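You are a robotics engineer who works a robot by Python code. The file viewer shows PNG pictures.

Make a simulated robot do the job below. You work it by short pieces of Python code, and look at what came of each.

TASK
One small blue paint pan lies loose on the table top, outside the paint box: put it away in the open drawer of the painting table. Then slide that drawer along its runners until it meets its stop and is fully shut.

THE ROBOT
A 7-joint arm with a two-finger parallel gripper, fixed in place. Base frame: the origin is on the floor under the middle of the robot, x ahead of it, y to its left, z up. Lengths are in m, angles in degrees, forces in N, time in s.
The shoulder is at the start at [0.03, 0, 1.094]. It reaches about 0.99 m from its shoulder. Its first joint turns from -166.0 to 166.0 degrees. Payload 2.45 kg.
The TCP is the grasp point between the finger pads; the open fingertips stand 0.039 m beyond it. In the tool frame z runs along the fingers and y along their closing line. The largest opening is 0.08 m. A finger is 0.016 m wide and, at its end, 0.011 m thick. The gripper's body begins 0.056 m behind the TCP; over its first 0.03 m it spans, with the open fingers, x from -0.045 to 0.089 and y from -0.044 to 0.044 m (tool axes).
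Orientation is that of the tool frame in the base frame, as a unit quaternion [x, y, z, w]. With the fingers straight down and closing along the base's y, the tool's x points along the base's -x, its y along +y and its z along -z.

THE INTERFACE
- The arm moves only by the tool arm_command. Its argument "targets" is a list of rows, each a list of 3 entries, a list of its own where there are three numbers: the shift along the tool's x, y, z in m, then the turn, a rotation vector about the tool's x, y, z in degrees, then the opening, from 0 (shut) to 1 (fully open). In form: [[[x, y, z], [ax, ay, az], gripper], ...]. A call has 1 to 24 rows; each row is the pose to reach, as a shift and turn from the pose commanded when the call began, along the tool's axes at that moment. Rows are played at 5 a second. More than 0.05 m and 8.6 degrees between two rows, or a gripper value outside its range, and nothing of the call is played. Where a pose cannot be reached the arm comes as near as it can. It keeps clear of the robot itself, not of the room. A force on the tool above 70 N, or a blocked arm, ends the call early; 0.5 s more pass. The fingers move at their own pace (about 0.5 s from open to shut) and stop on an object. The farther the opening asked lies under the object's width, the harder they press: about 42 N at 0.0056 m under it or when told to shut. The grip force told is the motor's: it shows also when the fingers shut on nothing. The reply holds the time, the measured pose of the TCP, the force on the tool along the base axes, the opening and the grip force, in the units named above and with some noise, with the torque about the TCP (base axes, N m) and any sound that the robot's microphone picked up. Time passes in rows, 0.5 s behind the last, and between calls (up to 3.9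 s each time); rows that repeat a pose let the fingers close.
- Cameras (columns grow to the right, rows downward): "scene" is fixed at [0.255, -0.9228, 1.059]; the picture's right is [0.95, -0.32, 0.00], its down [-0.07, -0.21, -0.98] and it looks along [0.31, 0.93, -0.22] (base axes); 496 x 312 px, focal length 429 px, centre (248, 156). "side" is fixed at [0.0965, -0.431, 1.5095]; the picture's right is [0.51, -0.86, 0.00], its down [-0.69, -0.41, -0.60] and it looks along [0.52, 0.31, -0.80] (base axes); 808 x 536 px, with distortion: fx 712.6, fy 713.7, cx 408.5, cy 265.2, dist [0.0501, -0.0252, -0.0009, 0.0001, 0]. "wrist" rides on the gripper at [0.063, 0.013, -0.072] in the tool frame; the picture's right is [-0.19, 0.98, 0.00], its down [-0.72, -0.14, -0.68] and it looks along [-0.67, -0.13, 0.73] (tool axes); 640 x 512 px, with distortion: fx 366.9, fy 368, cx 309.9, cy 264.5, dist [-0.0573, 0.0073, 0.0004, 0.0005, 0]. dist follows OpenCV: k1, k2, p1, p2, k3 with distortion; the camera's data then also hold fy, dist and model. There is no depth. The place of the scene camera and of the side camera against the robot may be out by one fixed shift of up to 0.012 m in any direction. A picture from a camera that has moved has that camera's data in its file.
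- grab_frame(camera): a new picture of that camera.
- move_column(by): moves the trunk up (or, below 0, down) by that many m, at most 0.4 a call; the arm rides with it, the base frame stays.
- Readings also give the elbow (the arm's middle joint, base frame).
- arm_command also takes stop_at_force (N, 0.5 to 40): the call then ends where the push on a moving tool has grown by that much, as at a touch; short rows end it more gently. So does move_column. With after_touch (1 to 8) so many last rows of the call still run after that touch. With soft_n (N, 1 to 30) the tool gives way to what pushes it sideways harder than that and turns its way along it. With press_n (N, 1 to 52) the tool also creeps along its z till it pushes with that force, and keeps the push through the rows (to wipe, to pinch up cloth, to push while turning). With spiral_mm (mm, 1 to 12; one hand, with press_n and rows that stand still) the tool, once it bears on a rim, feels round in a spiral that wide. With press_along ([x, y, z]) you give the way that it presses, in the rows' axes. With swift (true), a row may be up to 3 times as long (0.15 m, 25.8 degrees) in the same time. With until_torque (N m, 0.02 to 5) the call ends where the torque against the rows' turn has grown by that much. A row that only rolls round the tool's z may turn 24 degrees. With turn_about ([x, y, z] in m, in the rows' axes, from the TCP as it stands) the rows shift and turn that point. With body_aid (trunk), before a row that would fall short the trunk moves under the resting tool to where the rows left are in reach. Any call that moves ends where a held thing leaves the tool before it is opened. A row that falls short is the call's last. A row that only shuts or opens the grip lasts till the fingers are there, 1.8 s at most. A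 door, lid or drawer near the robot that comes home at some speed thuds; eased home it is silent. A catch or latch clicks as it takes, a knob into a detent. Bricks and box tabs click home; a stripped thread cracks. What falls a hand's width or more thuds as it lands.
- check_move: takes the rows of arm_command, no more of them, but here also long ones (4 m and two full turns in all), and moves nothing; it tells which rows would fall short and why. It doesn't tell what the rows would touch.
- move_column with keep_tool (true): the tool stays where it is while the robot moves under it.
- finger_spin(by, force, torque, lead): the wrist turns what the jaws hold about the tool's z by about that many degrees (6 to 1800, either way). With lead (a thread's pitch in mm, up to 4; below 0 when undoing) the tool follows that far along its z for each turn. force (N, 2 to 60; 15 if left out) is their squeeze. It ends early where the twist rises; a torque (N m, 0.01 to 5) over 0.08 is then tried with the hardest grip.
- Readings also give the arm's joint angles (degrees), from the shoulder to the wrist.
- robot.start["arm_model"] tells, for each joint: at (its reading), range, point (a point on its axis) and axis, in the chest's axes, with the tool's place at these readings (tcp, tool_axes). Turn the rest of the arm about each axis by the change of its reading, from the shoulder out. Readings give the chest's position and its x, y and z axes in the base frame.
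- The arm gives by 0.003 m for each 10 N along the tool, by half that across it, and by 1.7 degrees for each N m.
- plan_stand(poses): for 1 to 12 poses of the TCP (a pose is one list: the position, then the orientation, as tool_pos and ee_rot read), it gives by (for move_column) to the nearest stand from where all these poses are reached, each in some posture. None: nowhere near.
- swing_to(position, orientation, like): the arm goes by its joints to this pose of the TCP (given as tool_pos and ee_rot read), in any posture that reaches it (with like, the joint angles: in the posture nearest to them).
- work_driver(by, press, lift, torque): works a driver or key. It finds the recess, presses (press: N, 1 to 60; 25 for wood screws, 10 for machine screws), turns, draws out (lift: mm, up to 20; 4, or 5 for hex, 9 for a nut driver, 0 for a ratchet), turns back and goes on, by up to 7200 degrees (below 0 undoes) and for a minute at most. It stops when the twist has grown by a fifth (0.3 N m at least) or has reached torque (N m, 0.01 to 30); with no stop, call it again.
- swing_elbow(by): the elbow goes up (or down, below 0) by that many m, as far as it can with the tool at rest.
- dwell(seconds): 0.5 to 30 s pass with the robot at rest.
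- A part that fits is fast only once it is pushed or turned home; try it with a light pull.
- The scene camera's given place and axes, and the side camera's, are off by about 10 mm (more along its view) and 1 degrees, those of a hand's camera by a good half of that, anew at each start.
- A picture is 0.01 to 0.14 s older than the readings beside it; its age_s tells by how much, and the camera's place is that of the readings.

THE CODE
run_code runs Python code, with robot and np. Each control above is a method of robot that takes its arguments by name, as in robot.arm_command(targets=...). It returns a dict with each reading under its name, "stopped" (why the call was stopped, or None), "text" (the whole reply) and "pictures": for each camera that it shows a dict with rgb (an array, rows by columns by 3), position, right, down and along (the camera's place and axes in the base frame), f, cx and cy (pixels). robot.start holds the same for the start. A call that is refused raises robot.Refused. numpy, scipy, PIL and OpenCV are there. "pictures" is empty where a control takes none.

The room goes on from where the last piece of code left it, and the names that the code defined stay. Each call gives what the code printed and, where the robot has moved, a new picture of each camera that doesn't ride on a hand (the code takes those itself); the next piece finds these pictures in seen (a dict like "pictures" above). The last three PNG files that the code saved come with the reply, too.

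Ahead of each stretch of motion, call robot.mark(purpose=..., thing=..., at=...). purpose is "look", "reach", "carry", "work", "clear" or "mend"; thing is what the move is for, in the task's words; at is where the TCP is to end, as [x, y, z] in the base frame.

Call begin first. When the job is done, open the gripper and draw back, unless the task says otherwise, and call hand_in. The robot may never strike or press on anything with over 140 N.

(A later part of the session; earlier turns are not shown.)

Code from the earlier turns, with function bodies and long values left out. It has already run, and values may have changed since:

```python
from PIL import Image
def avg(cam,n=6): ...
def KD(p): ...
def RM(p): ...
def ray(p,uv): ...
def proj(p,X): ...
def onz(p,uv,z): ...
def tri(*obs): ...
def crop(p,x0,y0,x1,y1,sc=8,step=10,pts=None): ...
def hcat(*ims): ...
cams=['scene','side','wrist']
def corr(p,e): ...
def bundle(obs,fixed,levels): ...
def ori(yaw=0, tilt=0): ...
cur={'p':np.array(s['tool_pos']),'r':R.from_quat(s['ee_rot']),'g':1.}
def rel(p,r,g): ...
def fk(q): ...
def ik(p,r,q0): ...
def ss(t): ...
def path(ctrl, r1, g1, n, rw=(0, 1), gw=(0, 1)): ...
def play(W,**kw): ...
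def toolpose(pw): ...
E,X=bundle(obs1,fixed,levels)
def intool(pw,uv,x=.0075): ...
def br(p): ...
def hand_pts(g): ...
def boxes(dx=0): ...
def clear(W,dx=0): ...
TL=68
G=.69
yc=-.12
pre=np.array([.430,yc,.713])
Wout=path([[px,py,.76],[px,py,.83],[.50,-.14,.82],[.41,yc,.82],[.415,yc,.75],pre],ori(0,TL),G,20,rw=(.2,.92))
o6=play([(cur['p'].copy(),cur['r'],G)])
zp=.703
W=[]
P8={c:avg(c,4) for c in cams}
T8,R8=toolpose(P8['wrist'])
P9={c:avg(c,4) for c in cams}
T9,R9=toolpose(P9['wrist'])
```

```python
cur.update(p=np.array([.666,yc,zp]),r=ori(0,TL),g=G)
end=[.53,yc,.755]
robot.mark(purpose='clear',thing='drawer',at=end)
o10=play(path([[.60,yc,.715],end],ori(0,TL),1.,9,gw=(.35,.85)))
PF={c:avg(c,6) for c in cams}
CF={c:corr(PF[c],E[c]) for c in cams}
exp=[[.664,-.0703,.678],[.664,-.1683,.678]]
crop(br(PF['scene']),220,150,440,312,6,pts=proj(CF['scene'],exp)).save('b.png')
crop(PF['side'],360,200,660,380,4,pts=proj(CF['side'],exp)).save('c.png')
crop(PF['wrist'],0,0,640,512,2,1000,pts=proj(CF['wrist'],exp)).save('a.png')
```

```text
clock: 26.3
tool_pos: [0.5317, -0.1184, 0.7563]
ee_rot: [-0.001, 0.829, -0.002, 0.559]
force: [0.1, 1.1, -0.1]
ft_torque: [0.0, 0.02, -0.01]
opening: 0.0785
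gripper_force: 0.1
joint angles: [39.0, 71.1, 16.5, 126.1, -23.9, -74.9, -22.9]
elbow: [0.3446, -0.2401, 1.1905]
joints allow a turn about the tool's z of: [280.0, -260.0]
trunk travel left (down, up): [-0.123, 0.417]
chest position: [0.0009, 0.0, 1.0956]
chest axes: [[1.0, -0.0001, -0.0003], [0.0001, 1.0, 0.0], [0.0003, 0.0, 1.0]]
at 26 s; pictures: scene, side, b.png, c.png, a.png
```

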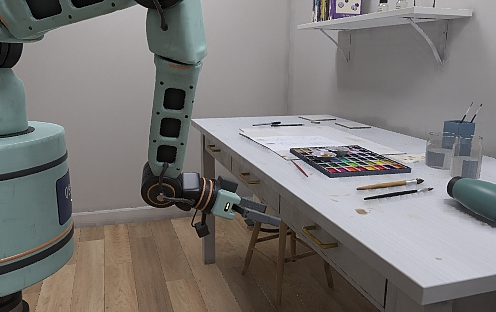

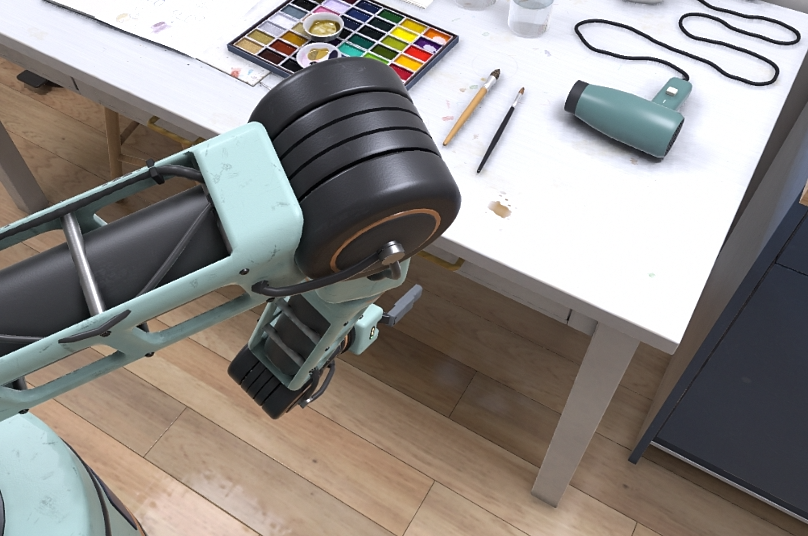

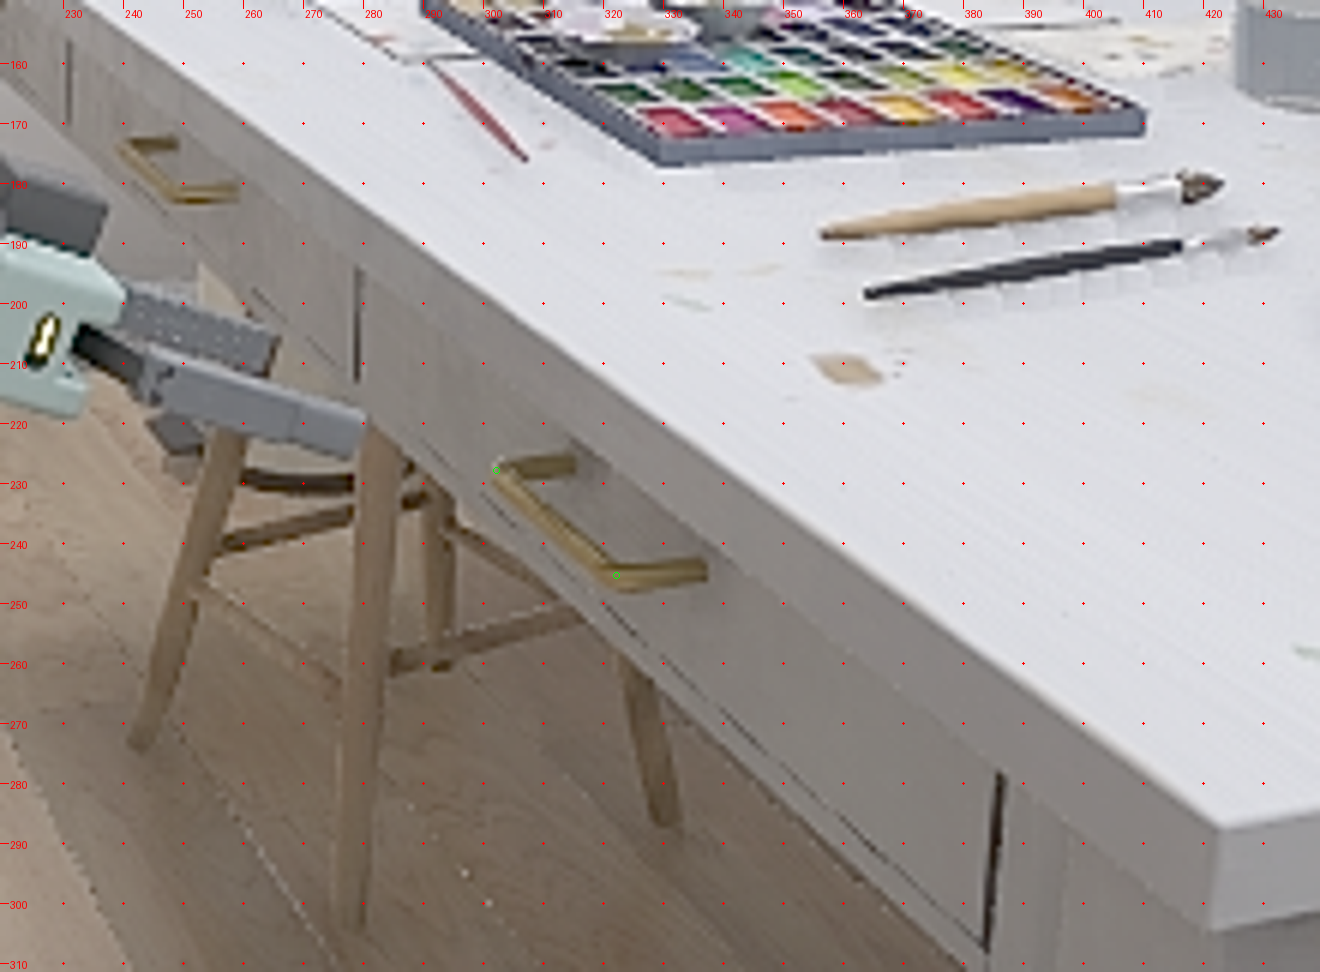

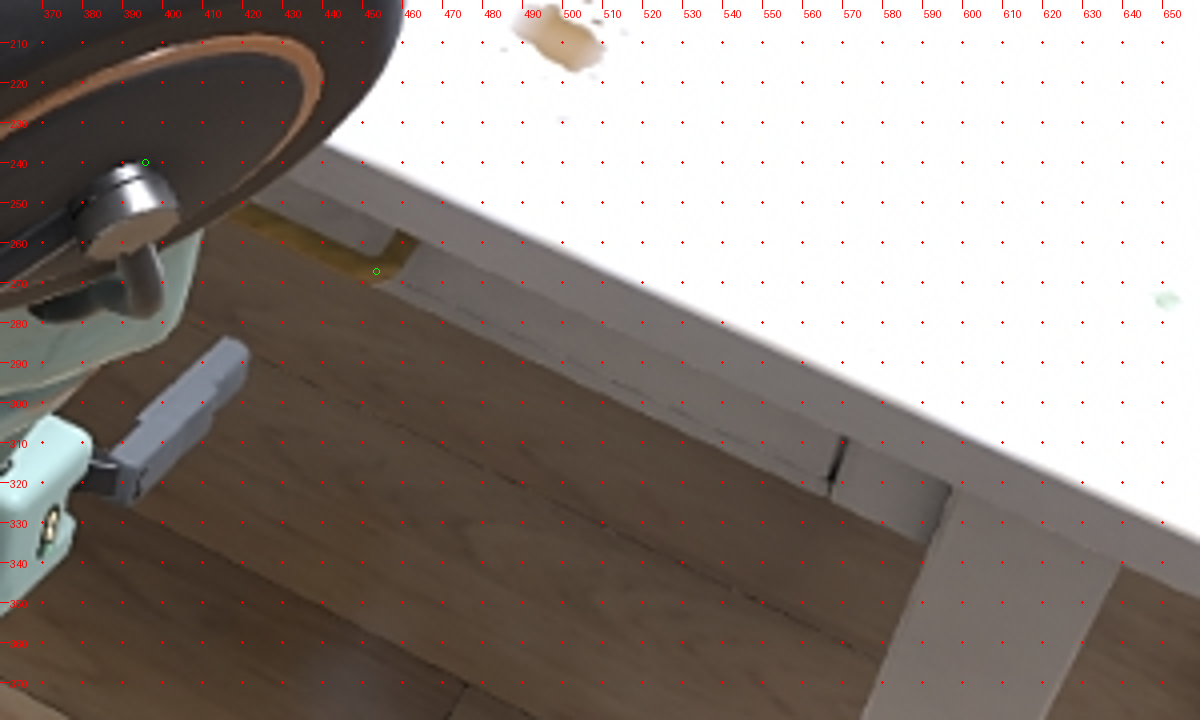

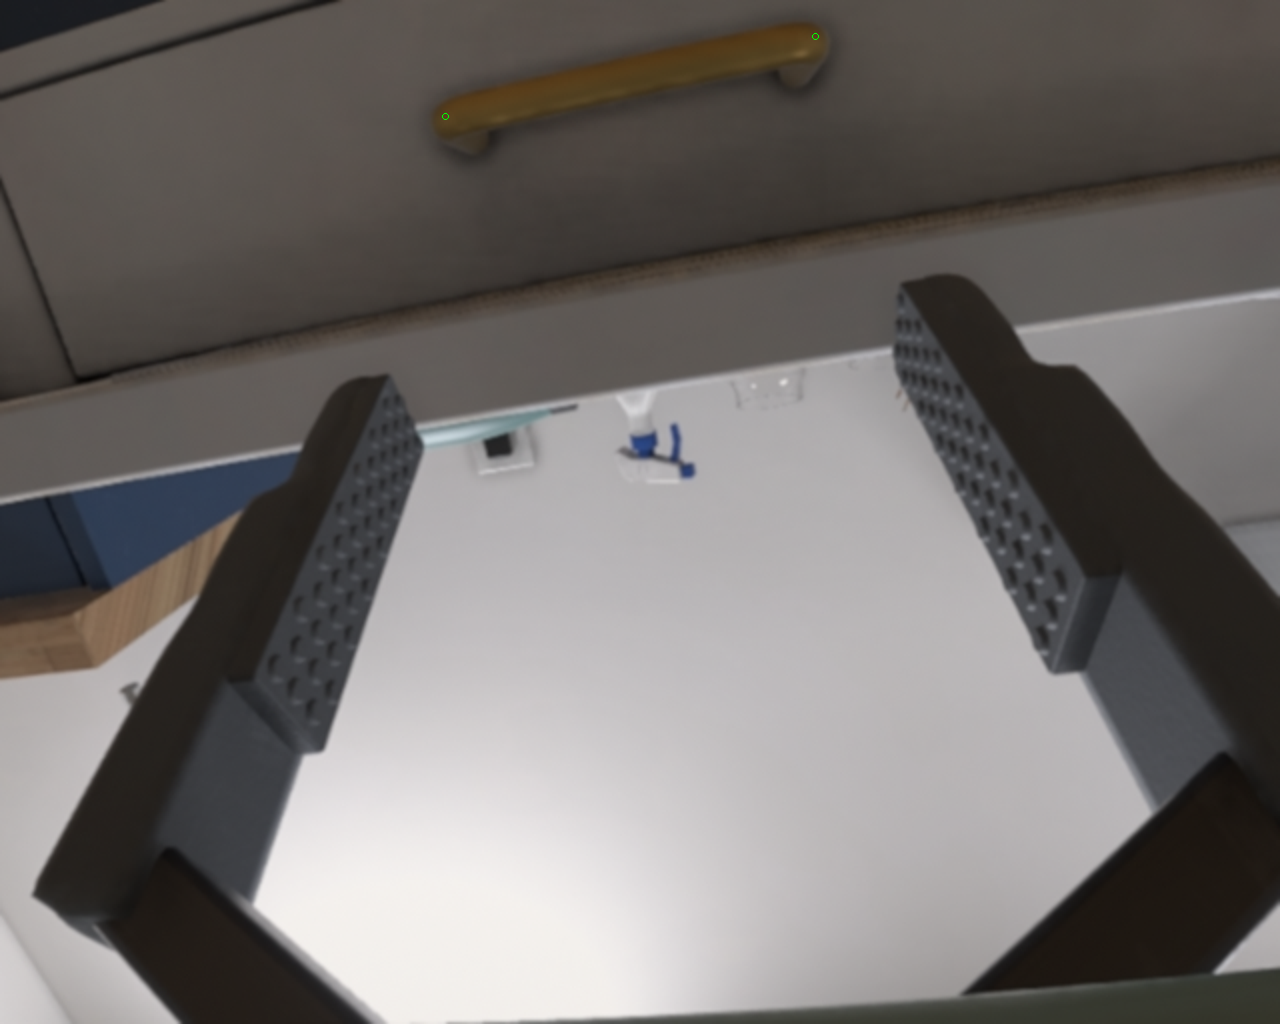

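Request:
hand_in()

```text
Handed in.
```

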